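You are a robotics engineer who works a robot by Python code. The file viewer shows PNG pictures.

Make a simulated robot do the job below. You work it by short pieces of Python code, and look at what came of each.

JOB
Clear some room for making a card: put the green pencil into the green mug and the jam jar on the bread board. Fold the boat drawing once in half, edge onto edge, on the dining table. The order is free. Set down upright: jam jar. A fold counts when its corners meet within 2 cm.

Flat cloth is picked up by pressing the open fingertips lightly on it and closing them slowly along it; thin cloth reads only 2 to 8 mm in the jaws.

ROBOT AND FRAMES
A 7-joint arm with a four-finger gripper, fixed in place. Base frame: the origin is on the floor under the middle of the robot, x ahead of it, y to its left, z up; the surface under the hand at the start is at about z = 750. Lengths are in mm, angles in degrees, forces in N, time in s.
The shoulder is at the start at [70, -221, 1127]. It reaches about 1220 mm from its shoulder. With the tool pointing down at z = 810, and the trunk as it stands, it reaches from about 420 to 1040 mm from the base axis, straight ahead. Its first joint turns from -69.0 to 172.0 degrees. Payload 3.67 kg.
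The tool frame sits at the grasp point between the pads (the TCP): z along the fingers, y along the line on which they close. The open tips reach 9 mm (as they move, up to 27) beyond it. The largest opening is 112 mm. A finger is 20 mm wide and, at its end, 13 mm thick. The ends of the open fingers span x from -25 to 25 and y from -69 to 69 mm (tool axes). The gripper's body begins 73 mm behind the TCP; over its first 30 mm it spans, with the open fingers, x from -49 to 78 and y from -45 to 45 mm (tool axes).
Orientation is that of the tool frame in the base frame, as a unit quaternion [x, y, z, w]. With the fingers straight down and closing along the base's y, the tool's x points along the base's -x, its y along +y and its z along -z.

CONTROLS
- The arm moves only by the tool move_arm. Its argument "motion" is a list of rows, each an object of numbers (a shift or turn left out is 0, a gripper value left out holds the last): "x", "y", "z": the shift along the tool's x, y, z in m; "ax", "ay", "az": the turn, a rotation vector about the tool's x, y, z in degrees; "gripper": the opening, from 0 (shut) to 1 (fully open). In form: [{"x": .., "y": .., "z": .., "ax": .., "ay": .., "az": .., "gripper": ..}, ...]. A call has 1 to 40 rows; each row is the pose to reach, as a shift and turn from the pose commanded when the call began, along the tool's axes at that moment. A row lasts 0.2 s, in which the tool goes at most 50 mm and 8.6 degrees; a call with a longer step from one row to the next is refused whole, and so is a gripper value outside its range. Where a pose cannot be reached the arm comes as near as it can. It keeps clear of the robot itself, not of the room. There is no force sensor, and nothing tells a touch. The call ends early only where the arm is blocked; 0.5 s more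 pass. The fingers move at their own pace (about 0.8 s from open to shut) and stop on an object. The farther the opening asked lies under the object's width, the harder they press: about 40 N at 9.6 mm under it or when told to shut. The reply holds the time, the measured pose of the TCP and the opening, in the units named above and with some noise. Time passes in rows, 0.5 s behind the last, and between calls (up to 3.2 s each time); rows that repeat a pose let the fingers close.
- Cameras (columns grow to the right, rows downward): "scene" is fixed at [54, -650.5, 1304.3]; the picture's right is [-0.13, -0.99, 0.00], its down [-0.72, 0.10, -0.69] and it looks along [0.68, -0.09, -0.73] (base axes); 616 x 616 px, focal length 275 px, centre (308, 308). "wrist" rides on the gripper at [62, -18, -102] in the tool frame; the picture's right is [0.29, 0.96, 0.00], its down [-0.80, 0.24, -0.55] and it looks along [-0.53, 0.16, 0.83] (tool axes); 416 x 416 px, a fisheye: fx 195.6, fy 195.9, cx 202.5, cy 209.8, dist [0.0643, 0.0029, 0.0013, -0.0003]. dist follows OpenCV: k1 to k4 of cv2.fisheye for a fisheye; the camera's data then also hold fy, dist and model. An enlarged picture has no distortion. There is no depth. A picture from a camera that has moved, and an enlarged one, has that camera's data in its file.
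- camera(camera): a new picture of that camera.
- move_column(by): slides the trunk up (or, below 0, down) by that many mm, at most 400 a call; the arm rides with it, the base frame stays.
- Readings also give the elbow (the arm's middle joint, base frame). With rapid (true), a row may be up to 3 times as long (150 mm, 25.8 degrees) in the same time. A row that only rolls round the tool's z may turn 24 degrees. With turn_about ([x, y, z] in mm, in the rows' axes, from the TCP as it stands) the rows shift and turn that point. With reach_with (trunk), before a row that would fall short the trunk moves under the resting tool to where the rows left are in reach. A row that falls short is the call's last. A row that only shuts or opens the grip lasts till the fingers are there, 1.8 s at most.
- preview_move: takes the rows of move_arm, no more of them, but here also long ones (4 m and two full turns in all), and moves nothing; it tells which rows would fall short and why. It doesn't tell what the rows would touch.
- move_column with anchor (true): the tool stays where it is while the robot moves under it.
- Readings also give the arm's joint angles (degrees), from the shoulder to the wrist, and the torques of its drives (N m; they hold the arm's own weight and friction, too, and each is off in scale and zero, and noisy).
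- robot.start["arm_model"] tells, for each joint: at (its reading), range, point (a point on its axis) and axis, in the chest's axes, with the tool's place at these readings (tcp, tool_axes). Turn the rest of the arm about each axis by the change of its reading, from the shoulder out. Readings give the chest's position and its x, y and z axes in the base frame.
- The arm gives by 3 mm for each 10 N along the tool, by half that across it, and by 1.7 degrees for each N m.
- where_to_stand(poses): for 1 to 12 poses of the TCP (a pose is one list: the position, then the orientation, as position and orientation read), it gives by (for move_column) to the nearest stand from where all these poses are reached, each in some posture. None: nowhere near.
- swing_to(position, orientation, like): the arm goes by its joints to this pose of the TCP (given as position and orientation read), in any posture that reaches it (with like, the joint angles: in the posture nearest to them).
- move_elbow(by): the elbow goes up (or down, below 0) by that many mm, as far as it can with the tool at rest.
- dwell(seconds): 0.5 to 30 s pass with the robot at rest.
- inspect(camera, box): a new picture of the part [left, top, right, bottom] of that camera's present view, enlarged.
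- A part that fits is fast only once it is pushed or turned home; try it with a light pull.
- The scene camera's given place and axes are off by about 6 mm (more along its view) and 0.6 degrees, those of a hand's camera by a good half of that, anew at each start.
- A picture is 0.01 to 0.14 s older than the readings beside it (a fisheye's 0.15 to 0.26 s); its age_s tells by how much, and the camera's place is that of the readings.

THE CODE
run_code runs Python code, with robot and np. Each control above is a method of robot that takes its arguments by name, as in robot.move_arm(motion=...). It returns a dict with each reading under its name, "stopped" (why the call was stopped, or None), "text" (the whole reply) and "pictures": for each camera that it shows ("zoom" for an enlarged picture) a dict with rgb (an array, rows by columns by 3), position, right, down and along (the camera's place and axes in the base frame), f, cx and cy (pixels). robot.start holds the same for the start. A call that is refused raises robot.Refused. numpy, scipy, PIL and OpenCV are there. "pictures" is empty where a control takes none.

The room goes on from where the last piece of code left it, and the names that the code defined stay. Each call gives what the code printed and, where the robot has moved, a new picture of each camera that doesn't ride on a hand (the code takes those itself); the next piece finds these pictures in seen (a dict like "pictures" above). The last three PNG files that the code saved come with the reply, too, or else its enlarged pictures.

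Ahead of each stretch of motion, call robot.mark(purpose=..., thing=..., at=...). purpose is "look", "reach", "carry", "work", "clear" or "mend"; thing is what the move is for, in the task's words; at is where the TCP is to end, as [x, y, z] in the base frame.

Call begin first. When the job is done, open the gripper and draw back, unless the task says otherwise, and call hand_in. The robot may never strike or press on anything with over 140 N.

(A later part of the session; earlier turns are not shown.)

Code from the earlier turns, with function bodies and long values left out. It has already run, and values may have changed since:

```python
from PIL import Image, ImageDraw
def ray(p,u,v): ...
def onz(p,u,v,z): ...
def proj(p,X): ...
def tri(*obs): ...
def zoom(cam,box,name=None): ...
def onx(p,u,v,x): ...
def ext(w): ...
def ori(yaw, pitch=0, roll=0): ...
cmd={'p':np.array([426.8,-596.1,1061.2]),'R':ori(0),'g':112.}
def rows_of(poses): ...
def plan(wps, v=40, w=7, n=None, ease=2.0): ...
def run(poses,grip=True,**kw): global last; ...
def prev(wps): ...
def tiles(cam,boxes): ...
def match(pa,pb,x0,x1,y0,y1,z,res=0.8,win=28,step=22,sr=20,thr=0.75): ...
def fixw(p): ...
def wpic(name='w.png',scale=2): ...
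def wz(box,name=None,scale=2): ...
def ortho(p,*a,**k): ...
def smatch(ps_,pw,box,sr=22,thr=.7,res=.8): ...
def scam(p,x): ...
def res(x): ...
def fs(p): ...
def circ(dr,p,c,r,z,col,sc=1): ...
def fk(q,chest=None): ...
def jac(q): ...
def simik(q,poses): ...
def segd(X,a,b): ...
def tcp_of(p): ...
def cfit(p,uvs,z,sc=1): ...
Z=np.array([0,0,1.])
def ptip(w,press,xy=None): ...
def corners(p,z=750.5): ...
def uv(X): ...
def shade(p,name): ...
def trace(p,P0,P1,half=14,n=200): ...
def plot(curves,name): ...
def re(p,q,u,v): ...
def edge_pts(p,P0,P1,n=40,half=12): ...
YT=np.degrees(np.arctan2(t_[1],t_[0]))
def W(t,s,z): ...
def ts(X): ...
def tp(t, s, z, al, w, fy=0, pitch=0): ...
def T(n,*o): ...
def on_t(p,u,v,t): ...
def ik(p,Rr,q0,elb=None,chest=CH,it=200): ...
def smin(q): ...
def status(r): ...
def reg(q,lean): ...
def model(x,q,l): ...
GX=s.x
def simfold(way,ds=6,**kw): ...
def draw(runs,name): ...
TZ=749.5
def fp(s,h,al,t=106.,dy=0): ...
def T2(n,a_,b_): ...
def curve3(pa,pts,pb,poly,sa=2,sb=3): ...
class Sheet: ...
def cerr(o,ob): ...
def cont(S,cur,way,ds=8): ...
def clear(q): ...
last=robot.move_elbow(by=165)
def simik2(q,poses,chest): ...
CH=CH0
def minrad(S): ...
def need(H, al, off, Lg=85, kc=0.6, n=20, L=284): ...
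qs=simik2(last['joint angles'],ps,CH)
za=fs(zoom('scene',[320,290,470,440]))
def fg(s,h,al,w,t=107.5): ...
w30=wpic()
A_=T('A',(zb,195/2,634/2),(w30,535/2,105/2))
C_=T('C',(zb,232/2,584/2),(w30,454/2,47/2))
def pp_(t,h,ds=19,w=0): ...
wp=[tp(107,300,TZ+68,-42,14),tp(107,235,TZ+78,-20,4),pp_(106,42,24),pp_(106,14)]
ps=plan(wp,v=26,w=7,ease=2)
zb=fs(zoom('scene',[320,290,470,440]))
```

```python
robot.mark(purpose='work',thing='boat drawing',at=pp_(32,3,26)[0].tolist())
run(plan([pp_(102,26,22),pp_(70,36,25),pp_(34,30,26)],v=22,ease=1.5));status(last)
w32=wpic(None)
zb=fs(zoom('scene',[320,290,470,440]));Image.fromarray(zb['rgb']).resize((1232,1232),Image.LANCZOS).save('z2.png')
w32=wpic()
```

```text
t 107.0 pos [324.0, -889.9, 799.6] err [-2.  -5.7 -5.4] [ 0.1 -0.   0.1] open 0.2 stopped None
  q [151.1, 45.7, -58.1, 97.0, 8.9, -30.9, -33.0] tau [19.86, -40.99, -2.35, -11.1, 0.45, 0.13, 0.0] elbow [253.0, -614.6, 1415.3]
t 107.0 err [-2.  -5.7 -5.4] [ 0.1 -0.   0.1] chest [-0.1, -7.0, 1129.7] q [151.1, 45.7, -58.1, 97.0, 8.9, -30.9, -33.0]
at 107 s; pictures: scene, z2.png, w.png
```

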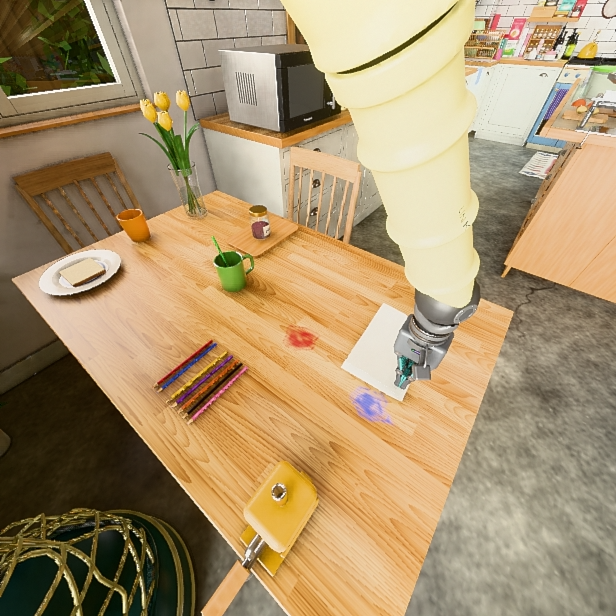

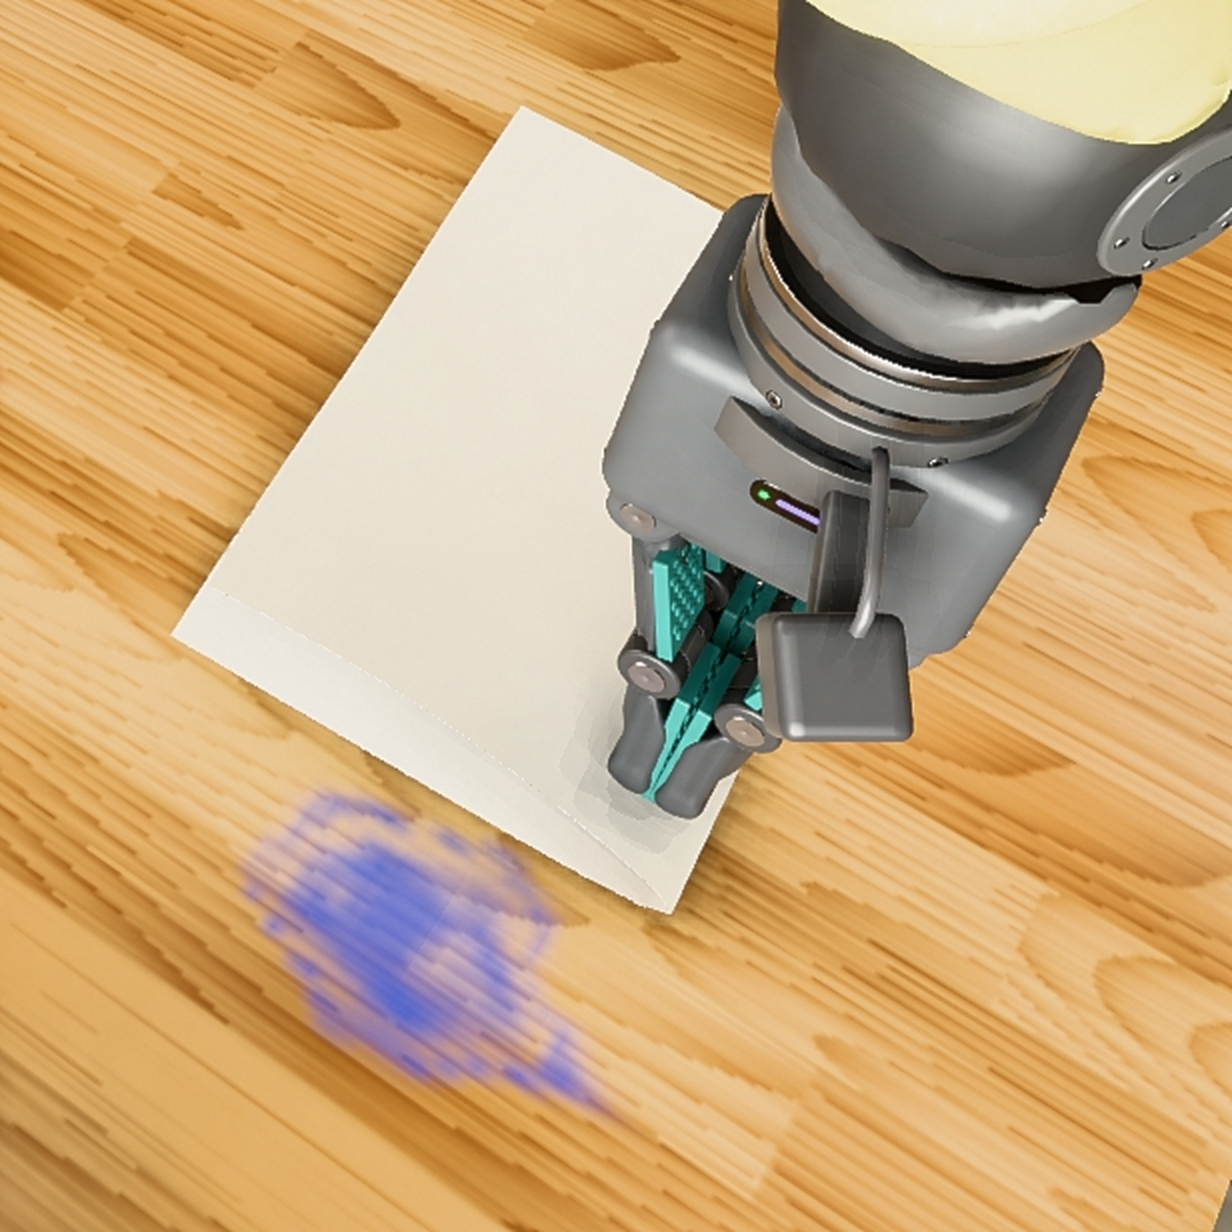

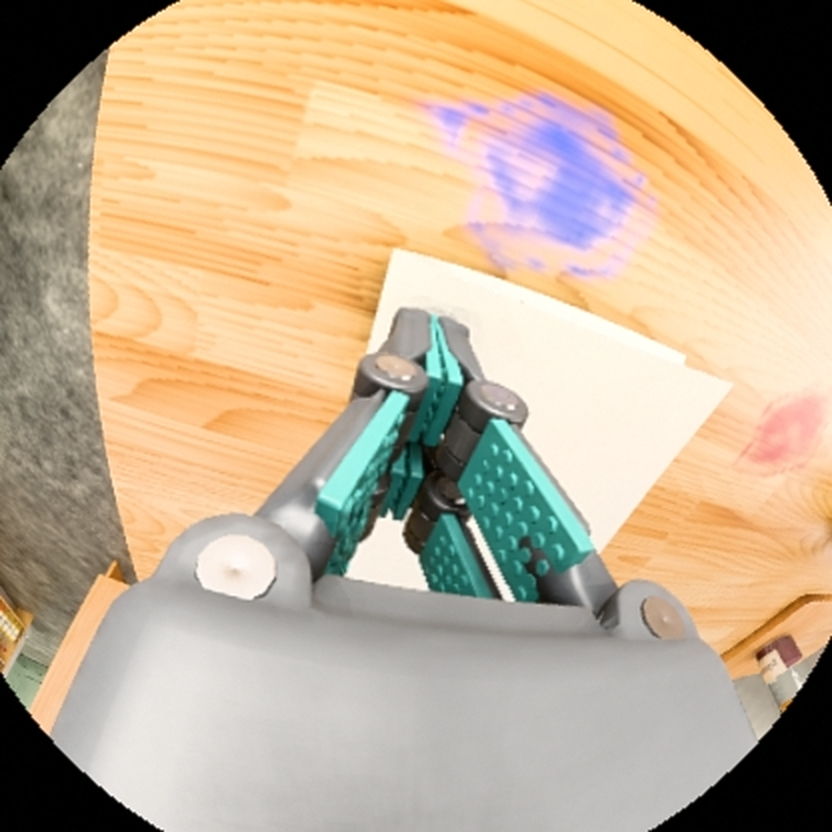

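```python
A_=T('A',(zb,172/2,634/2),(w32,685/2,354/2));C_=T('C',(zb,210/2,585/2),(w32,733/2,383/2));print('A-C',np.linalg.norm(A_-C_))
K1=T('K1',(zb,671/2,914/2),(w32,394/2,249/2))
zk=fs(zoom('scene',[375,365,425,415],'z3.png'))
```

```text
A [ -6.6 277.6 744.9] [1.0, 1.0]
C [-11.2 267.  787.5] [0.4, 0.4]
A-C 44.12859017568521
K1 [ -1.  130.8 753.9] [1.0, 1.0]
at 107 s; pictures: z3.png
```

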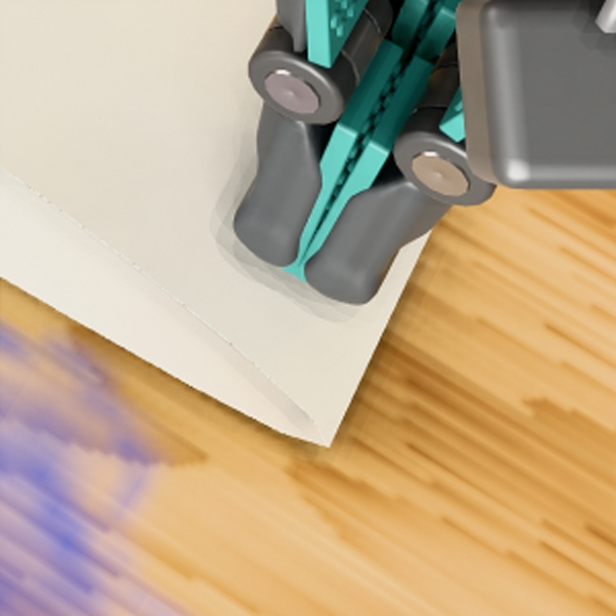

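```python
robot.mark(purpose='work',thing='boat drawing',at=pp_(30,2,25)[0].tolist())
run([pp_(32,22,26),pp_(30,12,26),pp_(30,4,26),pp_(30,-2,26),pp_(30,-6,26),pp_(30,-6,26)]);status(last)
print('tips',ts(np.array(last['position'])-ext(0)*Z),np.array(last['joint torques'])-model(GX,last['joint angles'],0.005))
w33=wpic(None)
zb=fs(zoom('scene',[320,290,470,440]));Image.fromarray(zb['rgb']).resize((1232,1232),Image.LANCZOS).save('z2.png')
w33=wpic()
```

```text
t 108.7 pos [323.1, -882.0, 776.5] err [ 0.1 -0.5  7.5] [ 0.1 -0.1 -0. ] open 0.2 stopped None
  q [149.4, 48.0, -56.5, 96.6, 8.6, -29.0, -33.0] tau [14.23, -28.98, -2.17, -8.51, 0.26, 1.69, -0.07] elbow [250.7, -629.8, 1399.2]
t 108.7 err [ 0.1 -0.5  7.5] [ 0.1 -0.1 -0. ] chest [-0.4, 0.9, 1128.1] q [149.4, 48.0, -56.5, 96.6, 8.6, -29.0, -33.0]
tips [ 30.4 153.8 751.7] [-5.4 12.6  0.2  2.5 -0.1  1.6  0. ]
at 109 s; pictures: scene, z2.png, w.png
```

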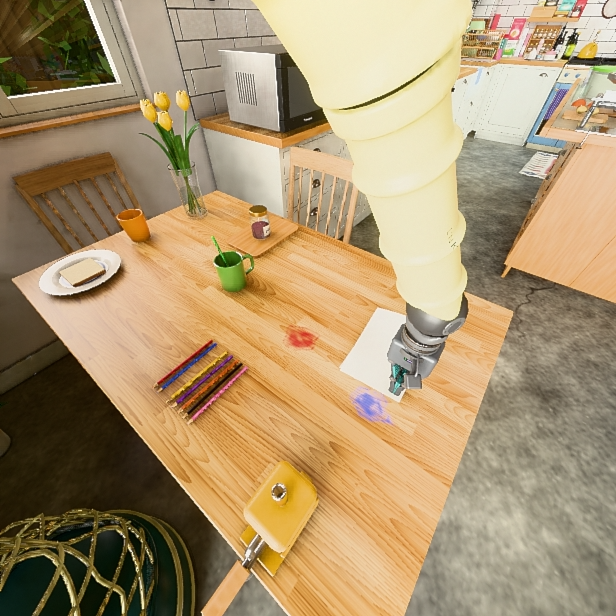

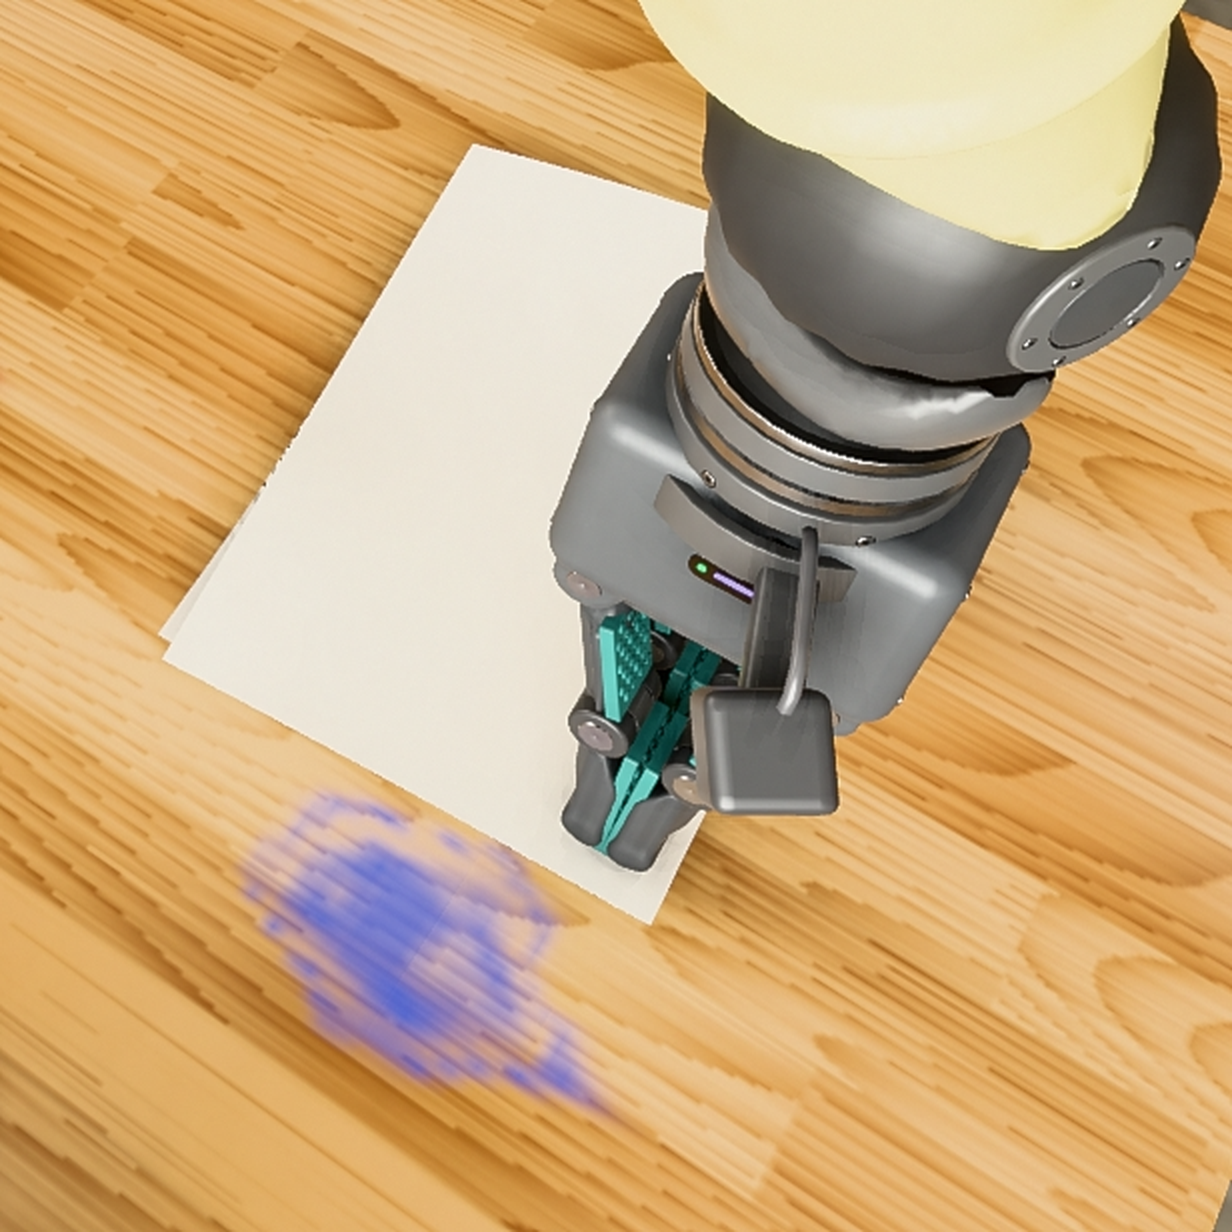

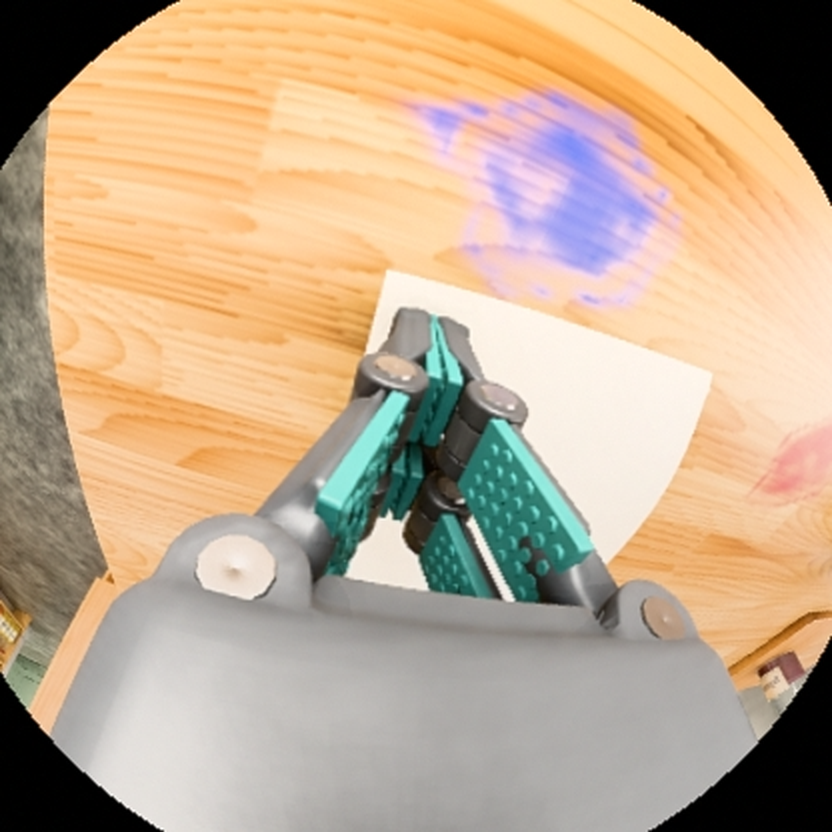

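```python
robot.mark(purpose='work',thing='boat drawing',at=pp_(180,2,27)[0].tolist())
run(plan([pp_(34,28,26),pp_(100,45,26),pp_(176,34,27)],v=26,ease=1.5));status(last)
w34=wpic(None)
zb=fs(zoom('scene',[320,290,470,440]));Image.fromarray(zb['rgb']).resize((1232,1232),Image.LANCZOS).save('z2.png')
w34=wpic()
```

```text
t 111.1 pos [429.2, -987.1, 803.6] err [-1.9 -7.2 -5.4] [ 0.   0.  -0.3] open 0.2 stopped None
  q [140.1, 47.9, -48.7, 77.3, 8.2, -42.9, -26.4] tau [25.26, -39.0, -3.24, -15.08, 0.31, 0.08, -0.02] elbow [300.4, -626.0, 1363.6]
t 111.1 err [-1.9 -7.2 -5.4] [ 0.   0.  -0.3] chest [-0.4, -26.4, 1131.2] q [140.1, 47.9, -48.7, 77.3, 8.2, -42.9, -26.4]
at 111 s; pictures: scene, z2.png, w.png
```

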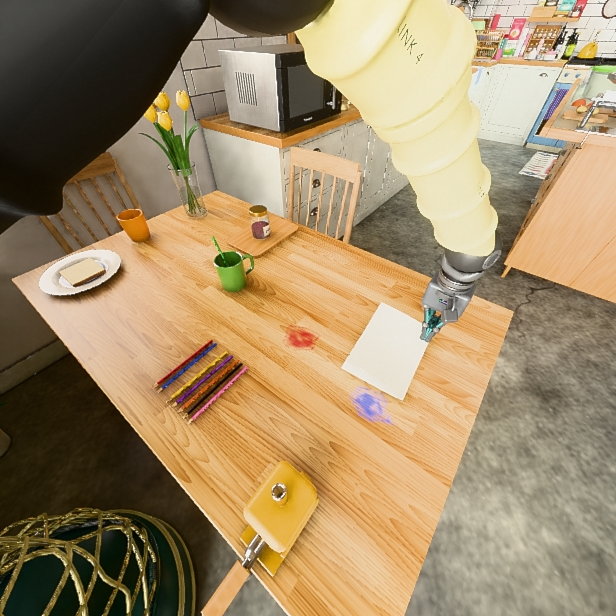

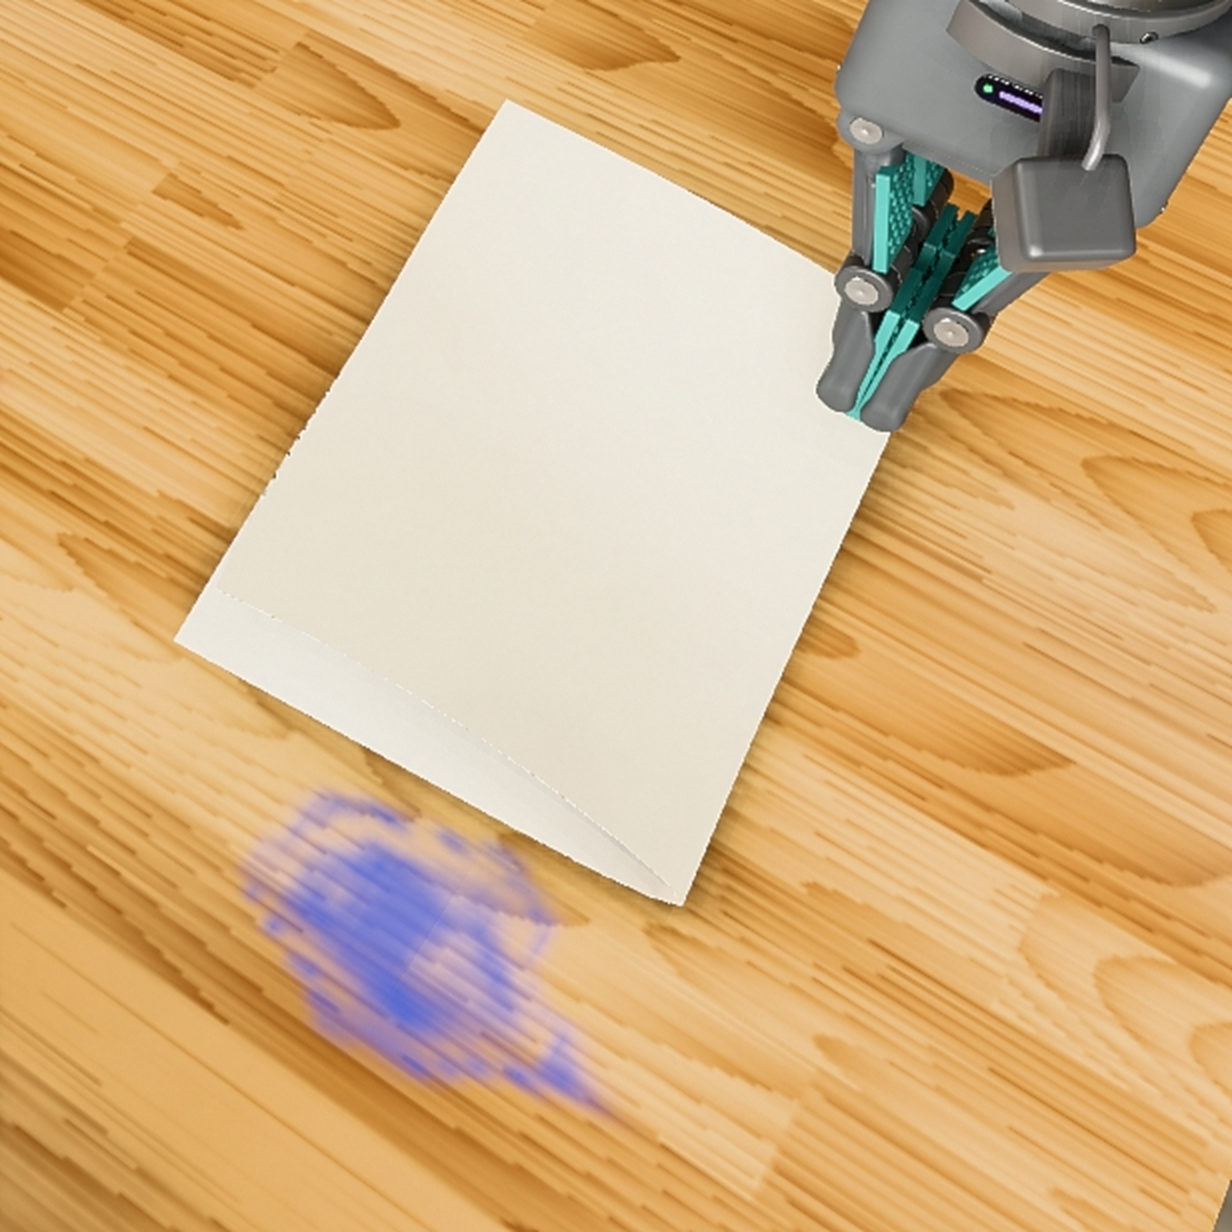

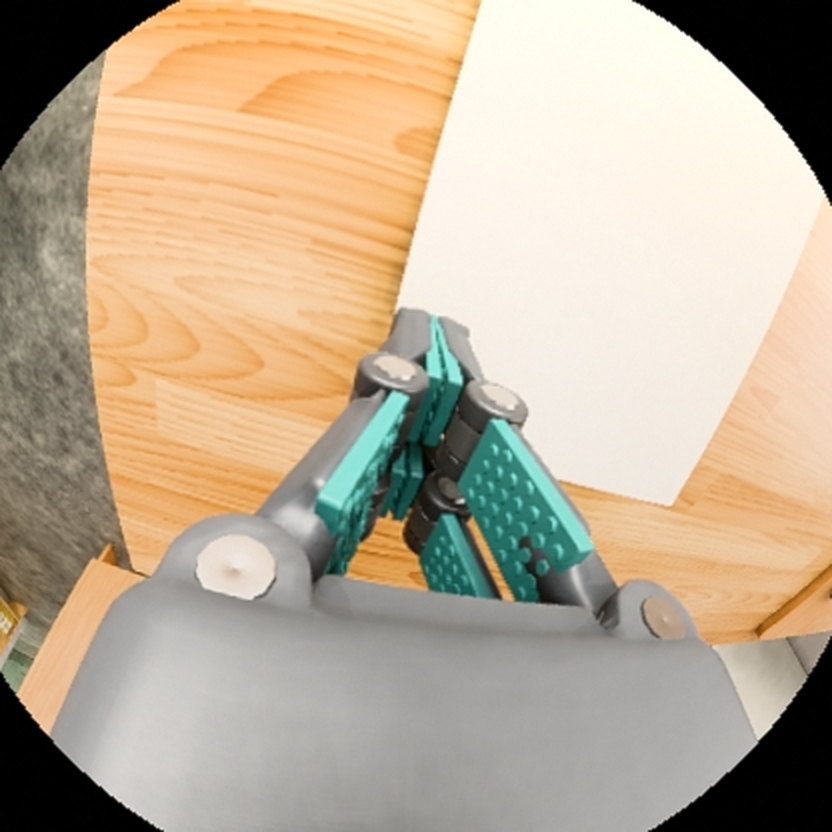

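```python
D_=T('D',(zb,507/2,99/2),(w34,675/2,505/2))
print('crease',[ts(onz(w34,u/2,v/2,756)) for u,v in ((470,40),(440,140),(400,295))])
robot.mark(purpose='work',thing='boat drawing',at=pp_(180,2,26)[0].tolist())
run([pp_(178,24,27),pp_(180,14,26),pp_(180,6,26),pp_(180,-1,26),pp_(180,-6,26),pp_(180,-9,26)]);status(last)
def force(r):
    q=r['joint angles'];res=np.array(r['joint torques'])-model(GX,q,-r['chest axes'][2][1]);p,Rr,pts,axs=fk(q,CH)
    J=np.cross(axs,(p-25*Z-pts)/1000);return -np.linalg.lstsq(J[:6],res[:6],rcond=None)[0]
print('force',force(last))
if np.linalg.norm(force(last))<60:
    last=robot.dwell(seconds=1.5);status(last);print('force',force(last))
if np.linalg.norm(force(last))<60:
    last=robot.dwell(seconds=1.5);status(last);print('force',force(last))
zb=fs(zoom('scene',[320,290,470,440]));Image.fromarray(zb['rgb']).resize((1232,1232),Image.LANCZOS).save('z2.png')
w35=wpic()
```

```text
D [190.3 286.8 797.3] [0.1, 0.1]
crease [array([ 64. , 137.1, 756. ]), array([100.5, 139.5, 756. ]), array([158.2, 144.6, 756. ])]
t 112.8 pos [433.7, -979.8, 776.4] err [ 0.4  3.5 10.4] [-0.4  0.2  0.1] open 0.2 stopped None
  q [134.1, 52.1, -43.5, 71.9, 7.6, -43.5, -26.2] tau [23.67, -30.87, -2.19, -6.17, 0.57, 0.02, -0.06] elbow [302.2, -645.7, 1317.2]
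t 112.8 err [ 0.4  3.5 10.4] [-0.4  0.2  0.1] chest [-0.6, 1.5, 1129.4] q [134.1, 52.1, -43.5, 71.9, 7.6, -43.5, -26.2]
force [ 2.8 -7.5  8. ]
t 114.4 err [-0.  -1.2 10.3] [0.  0.  0.1] chest [-0.7, 2.5, 1128.8] q [133.8, 52.7, -43.1, 70.9, 7.7, -44.4, -26.3]
force [-1.7  6.2 26.9]
t 115.9 err [-0.  -1.2 10.3] [0.  0.  0.1] chest [-0.7, 2.5, 1128.8] q [133.8, 52.7, -43.1, 70.9, 7.7, -44.4, -26.3]
force [-1.6  5.3 26.4]
at 116 s; pictures: scene, z2.png, w.png
```

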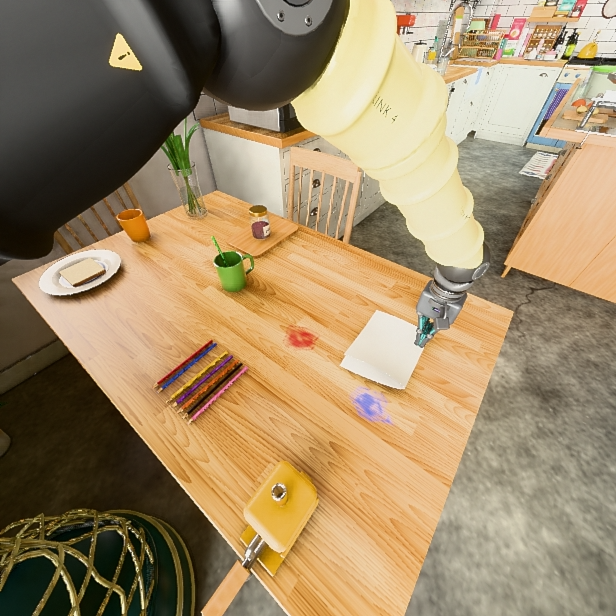

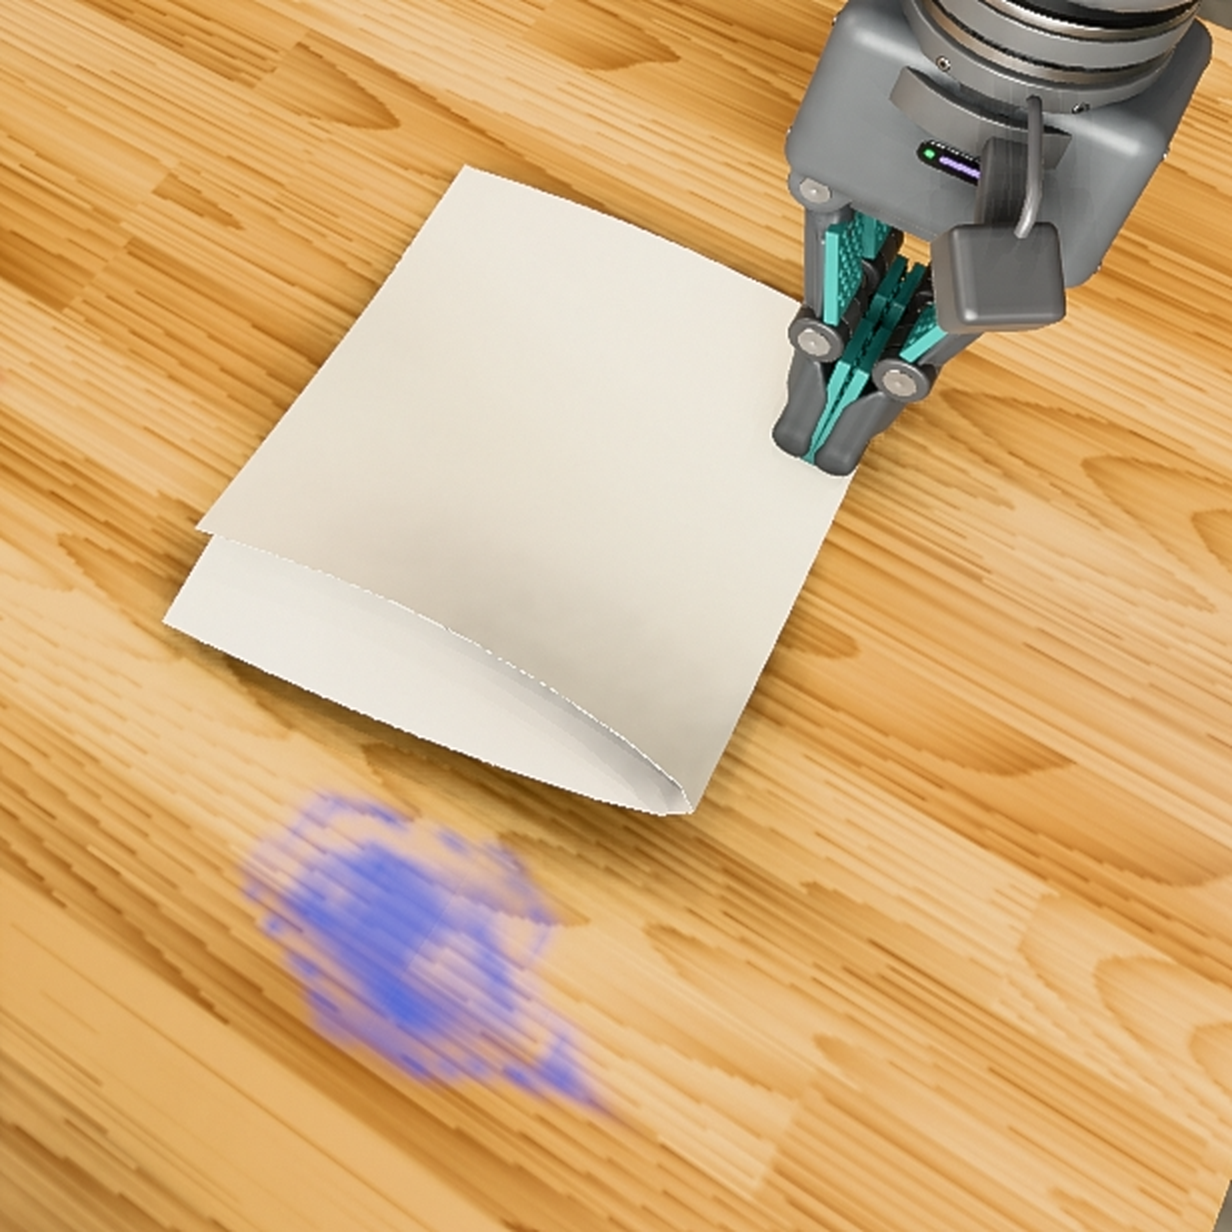

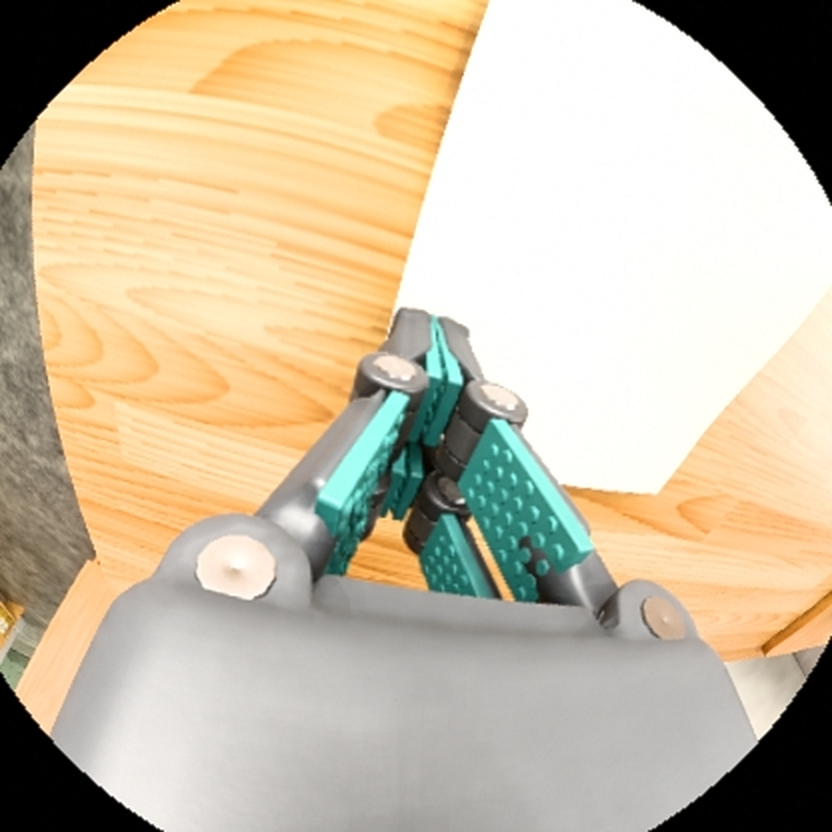

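```python
robot.mark(purpose='clear',thing='boat drawing',at=pp_(165,70,30)[0].tolist())
run(plan([pp_(178,30,26),pp_(165,70,30)],v=20,ease=1.5));status(last)
w36=wpic(None)
zb=fs(zoom('scene',[320,290,470,440]));Image.fromarray(zb['rgb']).resize((1232,1232),Image.LANCZOS).save('z2.png')
w36=wpic()
```

```text
t 118.2 pos [426.5, -972.3, 840.8] err [ 1.4 -2.  -4.2] [-0.1  0.  -0. ] open 0.2 stopped None
  q [143.2, 45.6, -51.0, 79.4, 8.0, -44.2, -26.4] tau [26.05, -40.16, -3.39, -13.92, 0.2, 0.17, -0.15] elbow [294.6, -613.7, 1390.3]
t 118.2 err [ 1.4 -2.  -4.2] [-0.1  0.  -0. ] chest [-0.4, -18.0, 1129.8] q [143.2, 45.6, -51.0, 79.4, 8.0, -44.2, -26.4]
at 118 s; pictures: scene, z2.png, w.png
```

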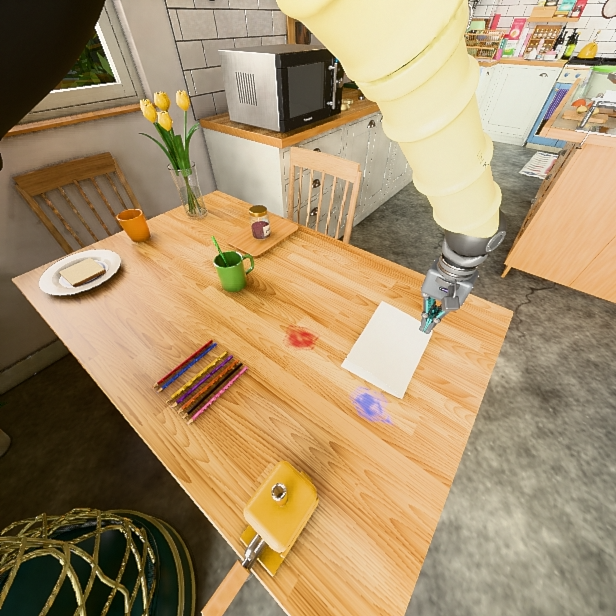

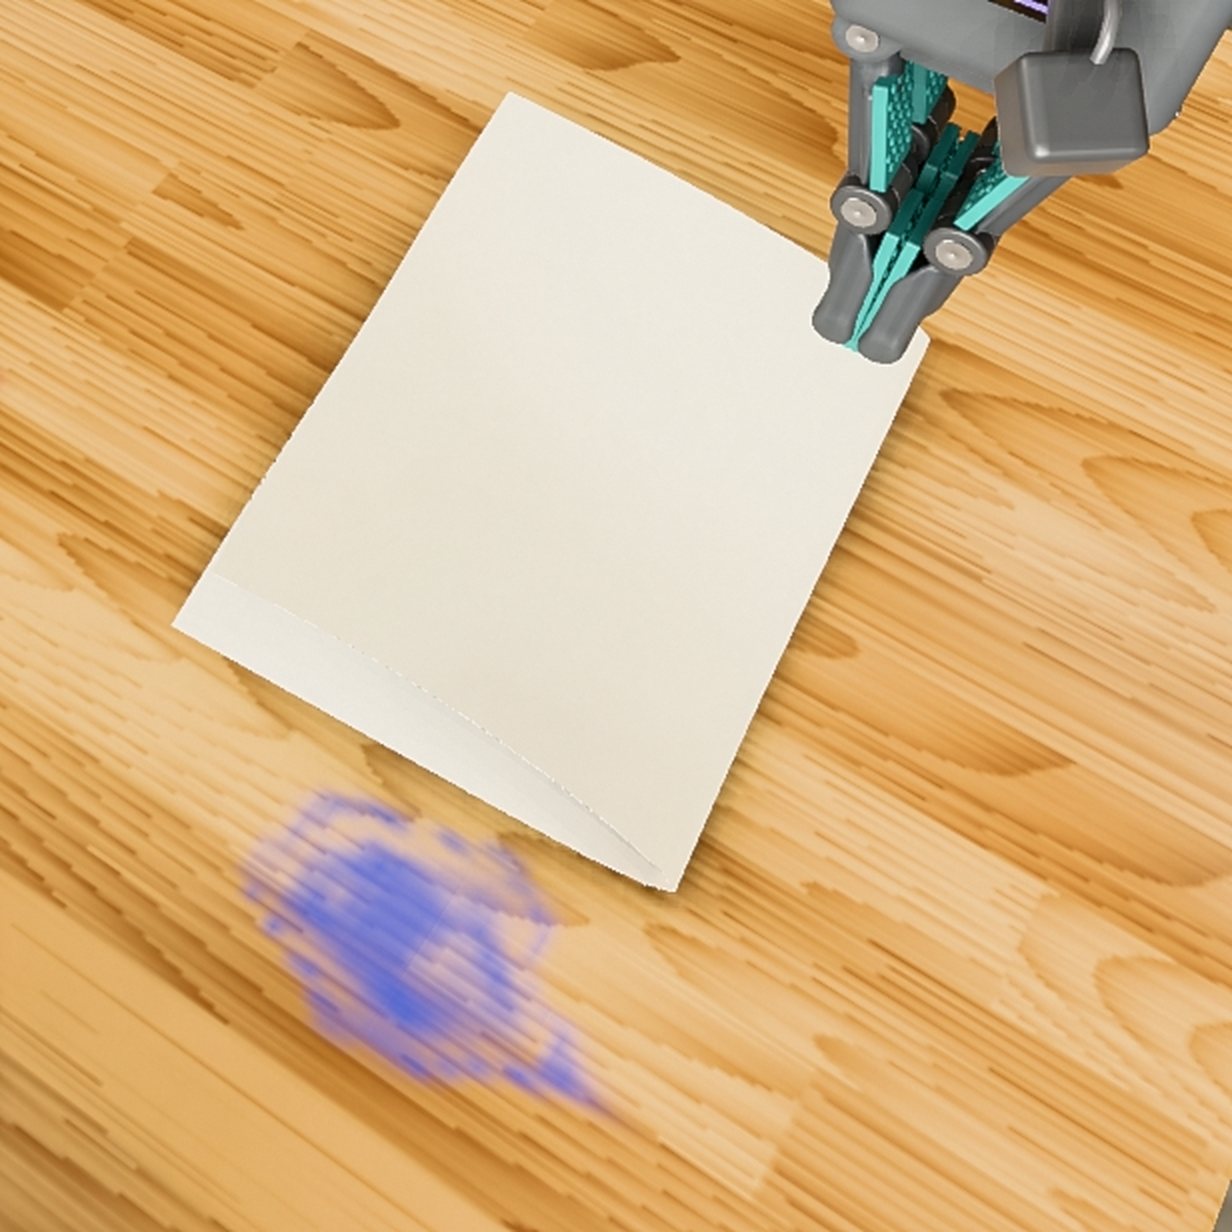

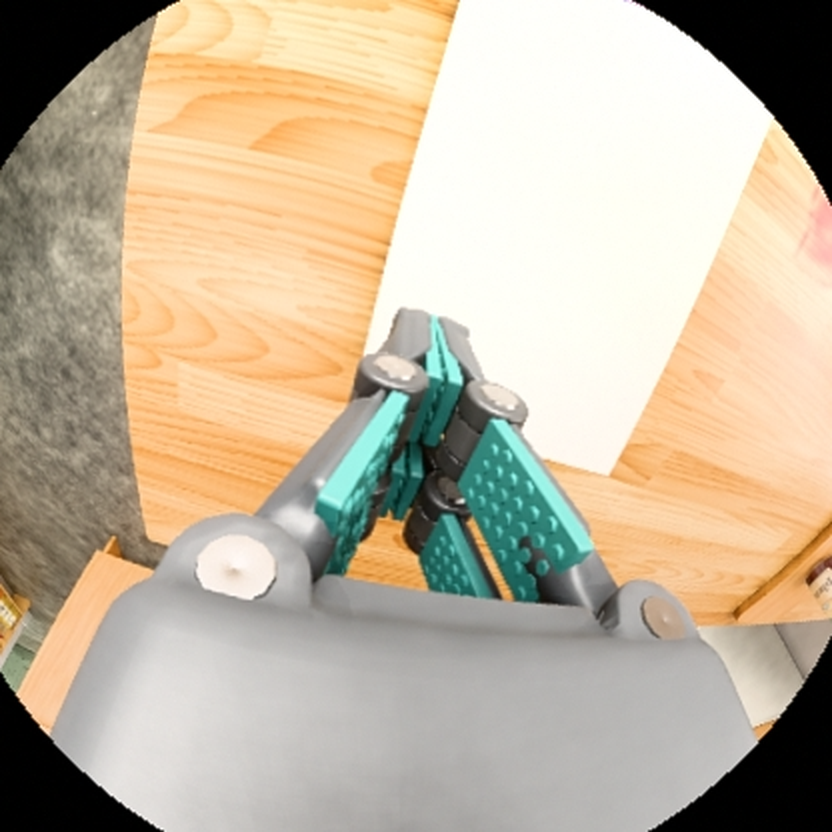

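```python
T('D',(zb,510/2,92/2),(w36,610/2,475/2))
last=robot.dwell(seconds=10);status(last)
w37=wpic()
zb2=fs(zoom('scene',[320,290,470,440]))
print(np.abs(zb2['rgb'][200:,:500].astype(int)-zb['rgb'][200:,:500]).mean())
zk=fs(zoom('scene',[338,345,412,419]));I=zk['rgb'].astype(float)
Image.fromarray(np.clip((I-170)*3.2,0,255).astype(np.uint8)).resize((1232,1232),Image.LANCZOS).save('z1.png')
shade(zb2,'z3.png')
```

```text
D [198.3 289.  792.6] [0.0, 0.0]
t 128.2 err [ 0.6 -2.3 -5.4] [-0.  -0.1 -0. ] chest [0.6, -19.8, 1130.5] q [143.3, 45.6, -51.0, 79.5, 8.0, -44.1, -26.4]
0.939639423076923
at 128 s; pictures: scene, w.png, z1.png, z3.png
```

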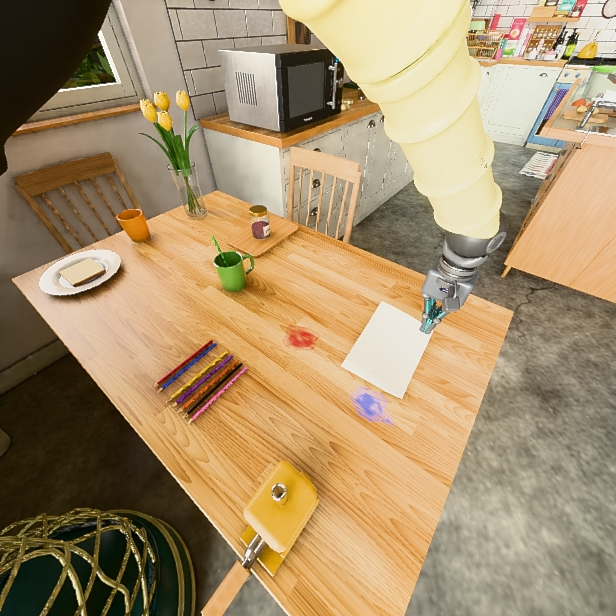

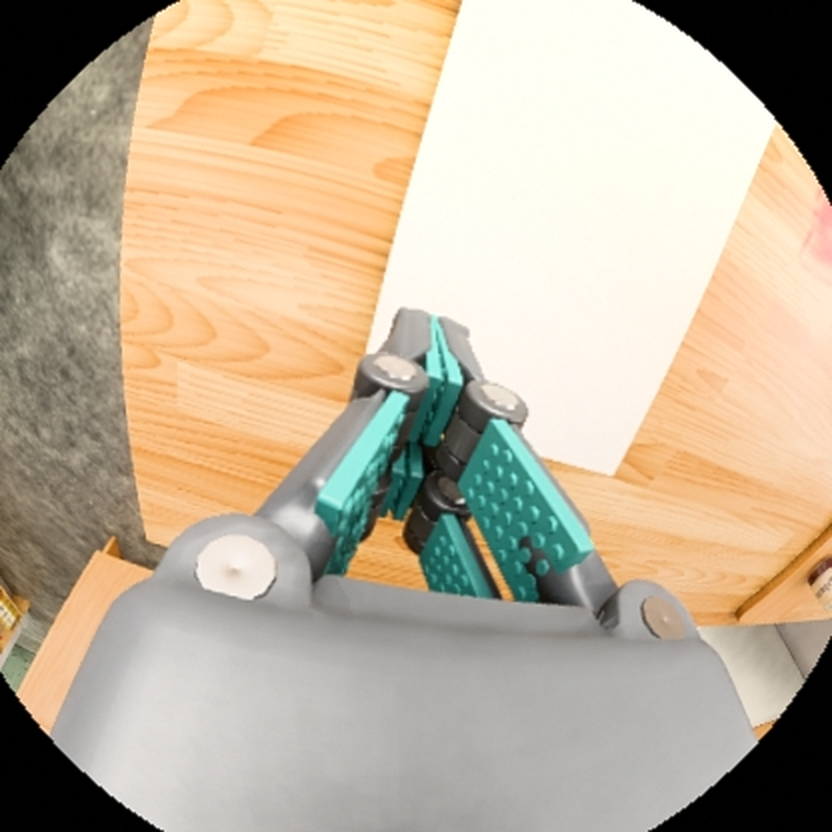

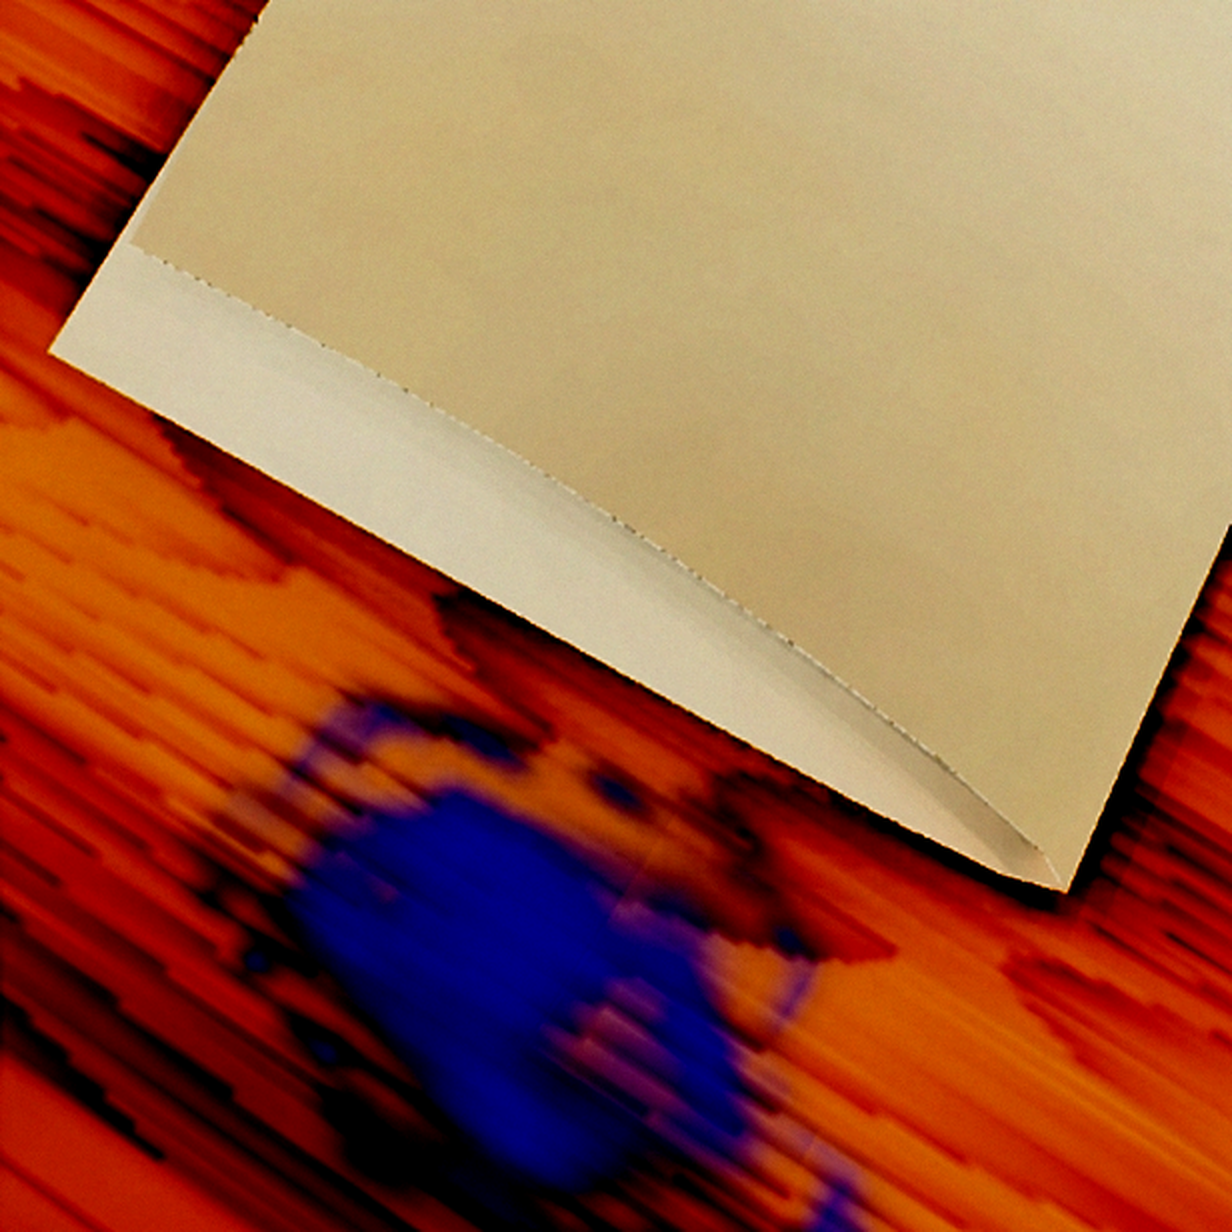

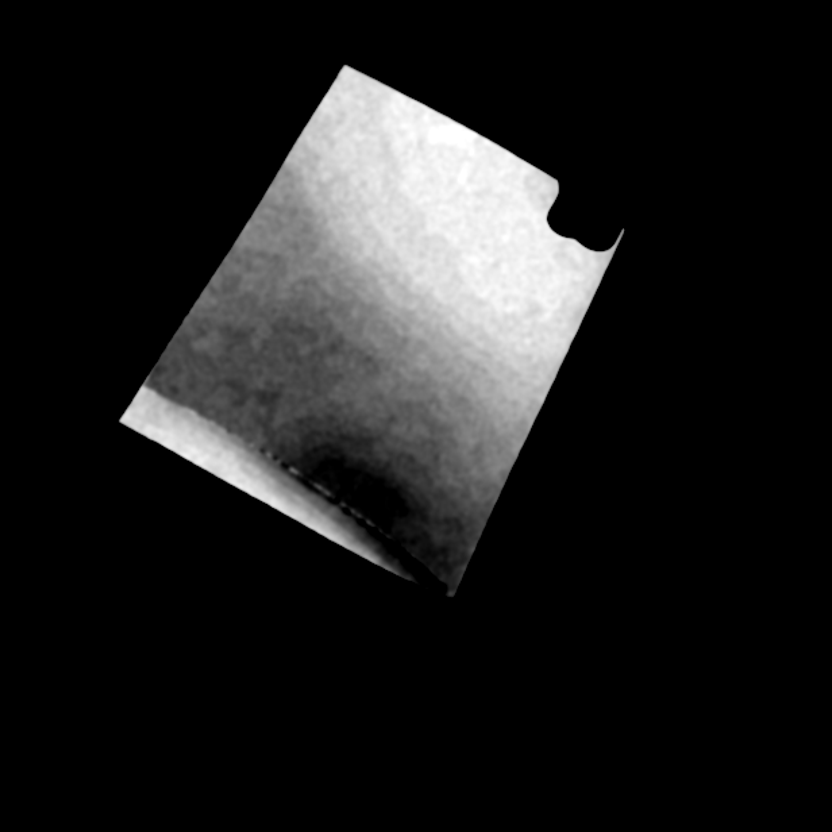

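```python
print(cmd['p'], cmd['g'])
z1=zoom('scene',[320,290,470,440],'s1.png')
w1=wpic()
from PIL import Image
Image.fromarray(w1['rgb']).resize((832,832),Image.LANCZOS).save('w1.png')
```

```text
[ 425.1 -970.3  845. ] 0.0
at 128 s; pictures: s1.png, w.png, w1.png
```

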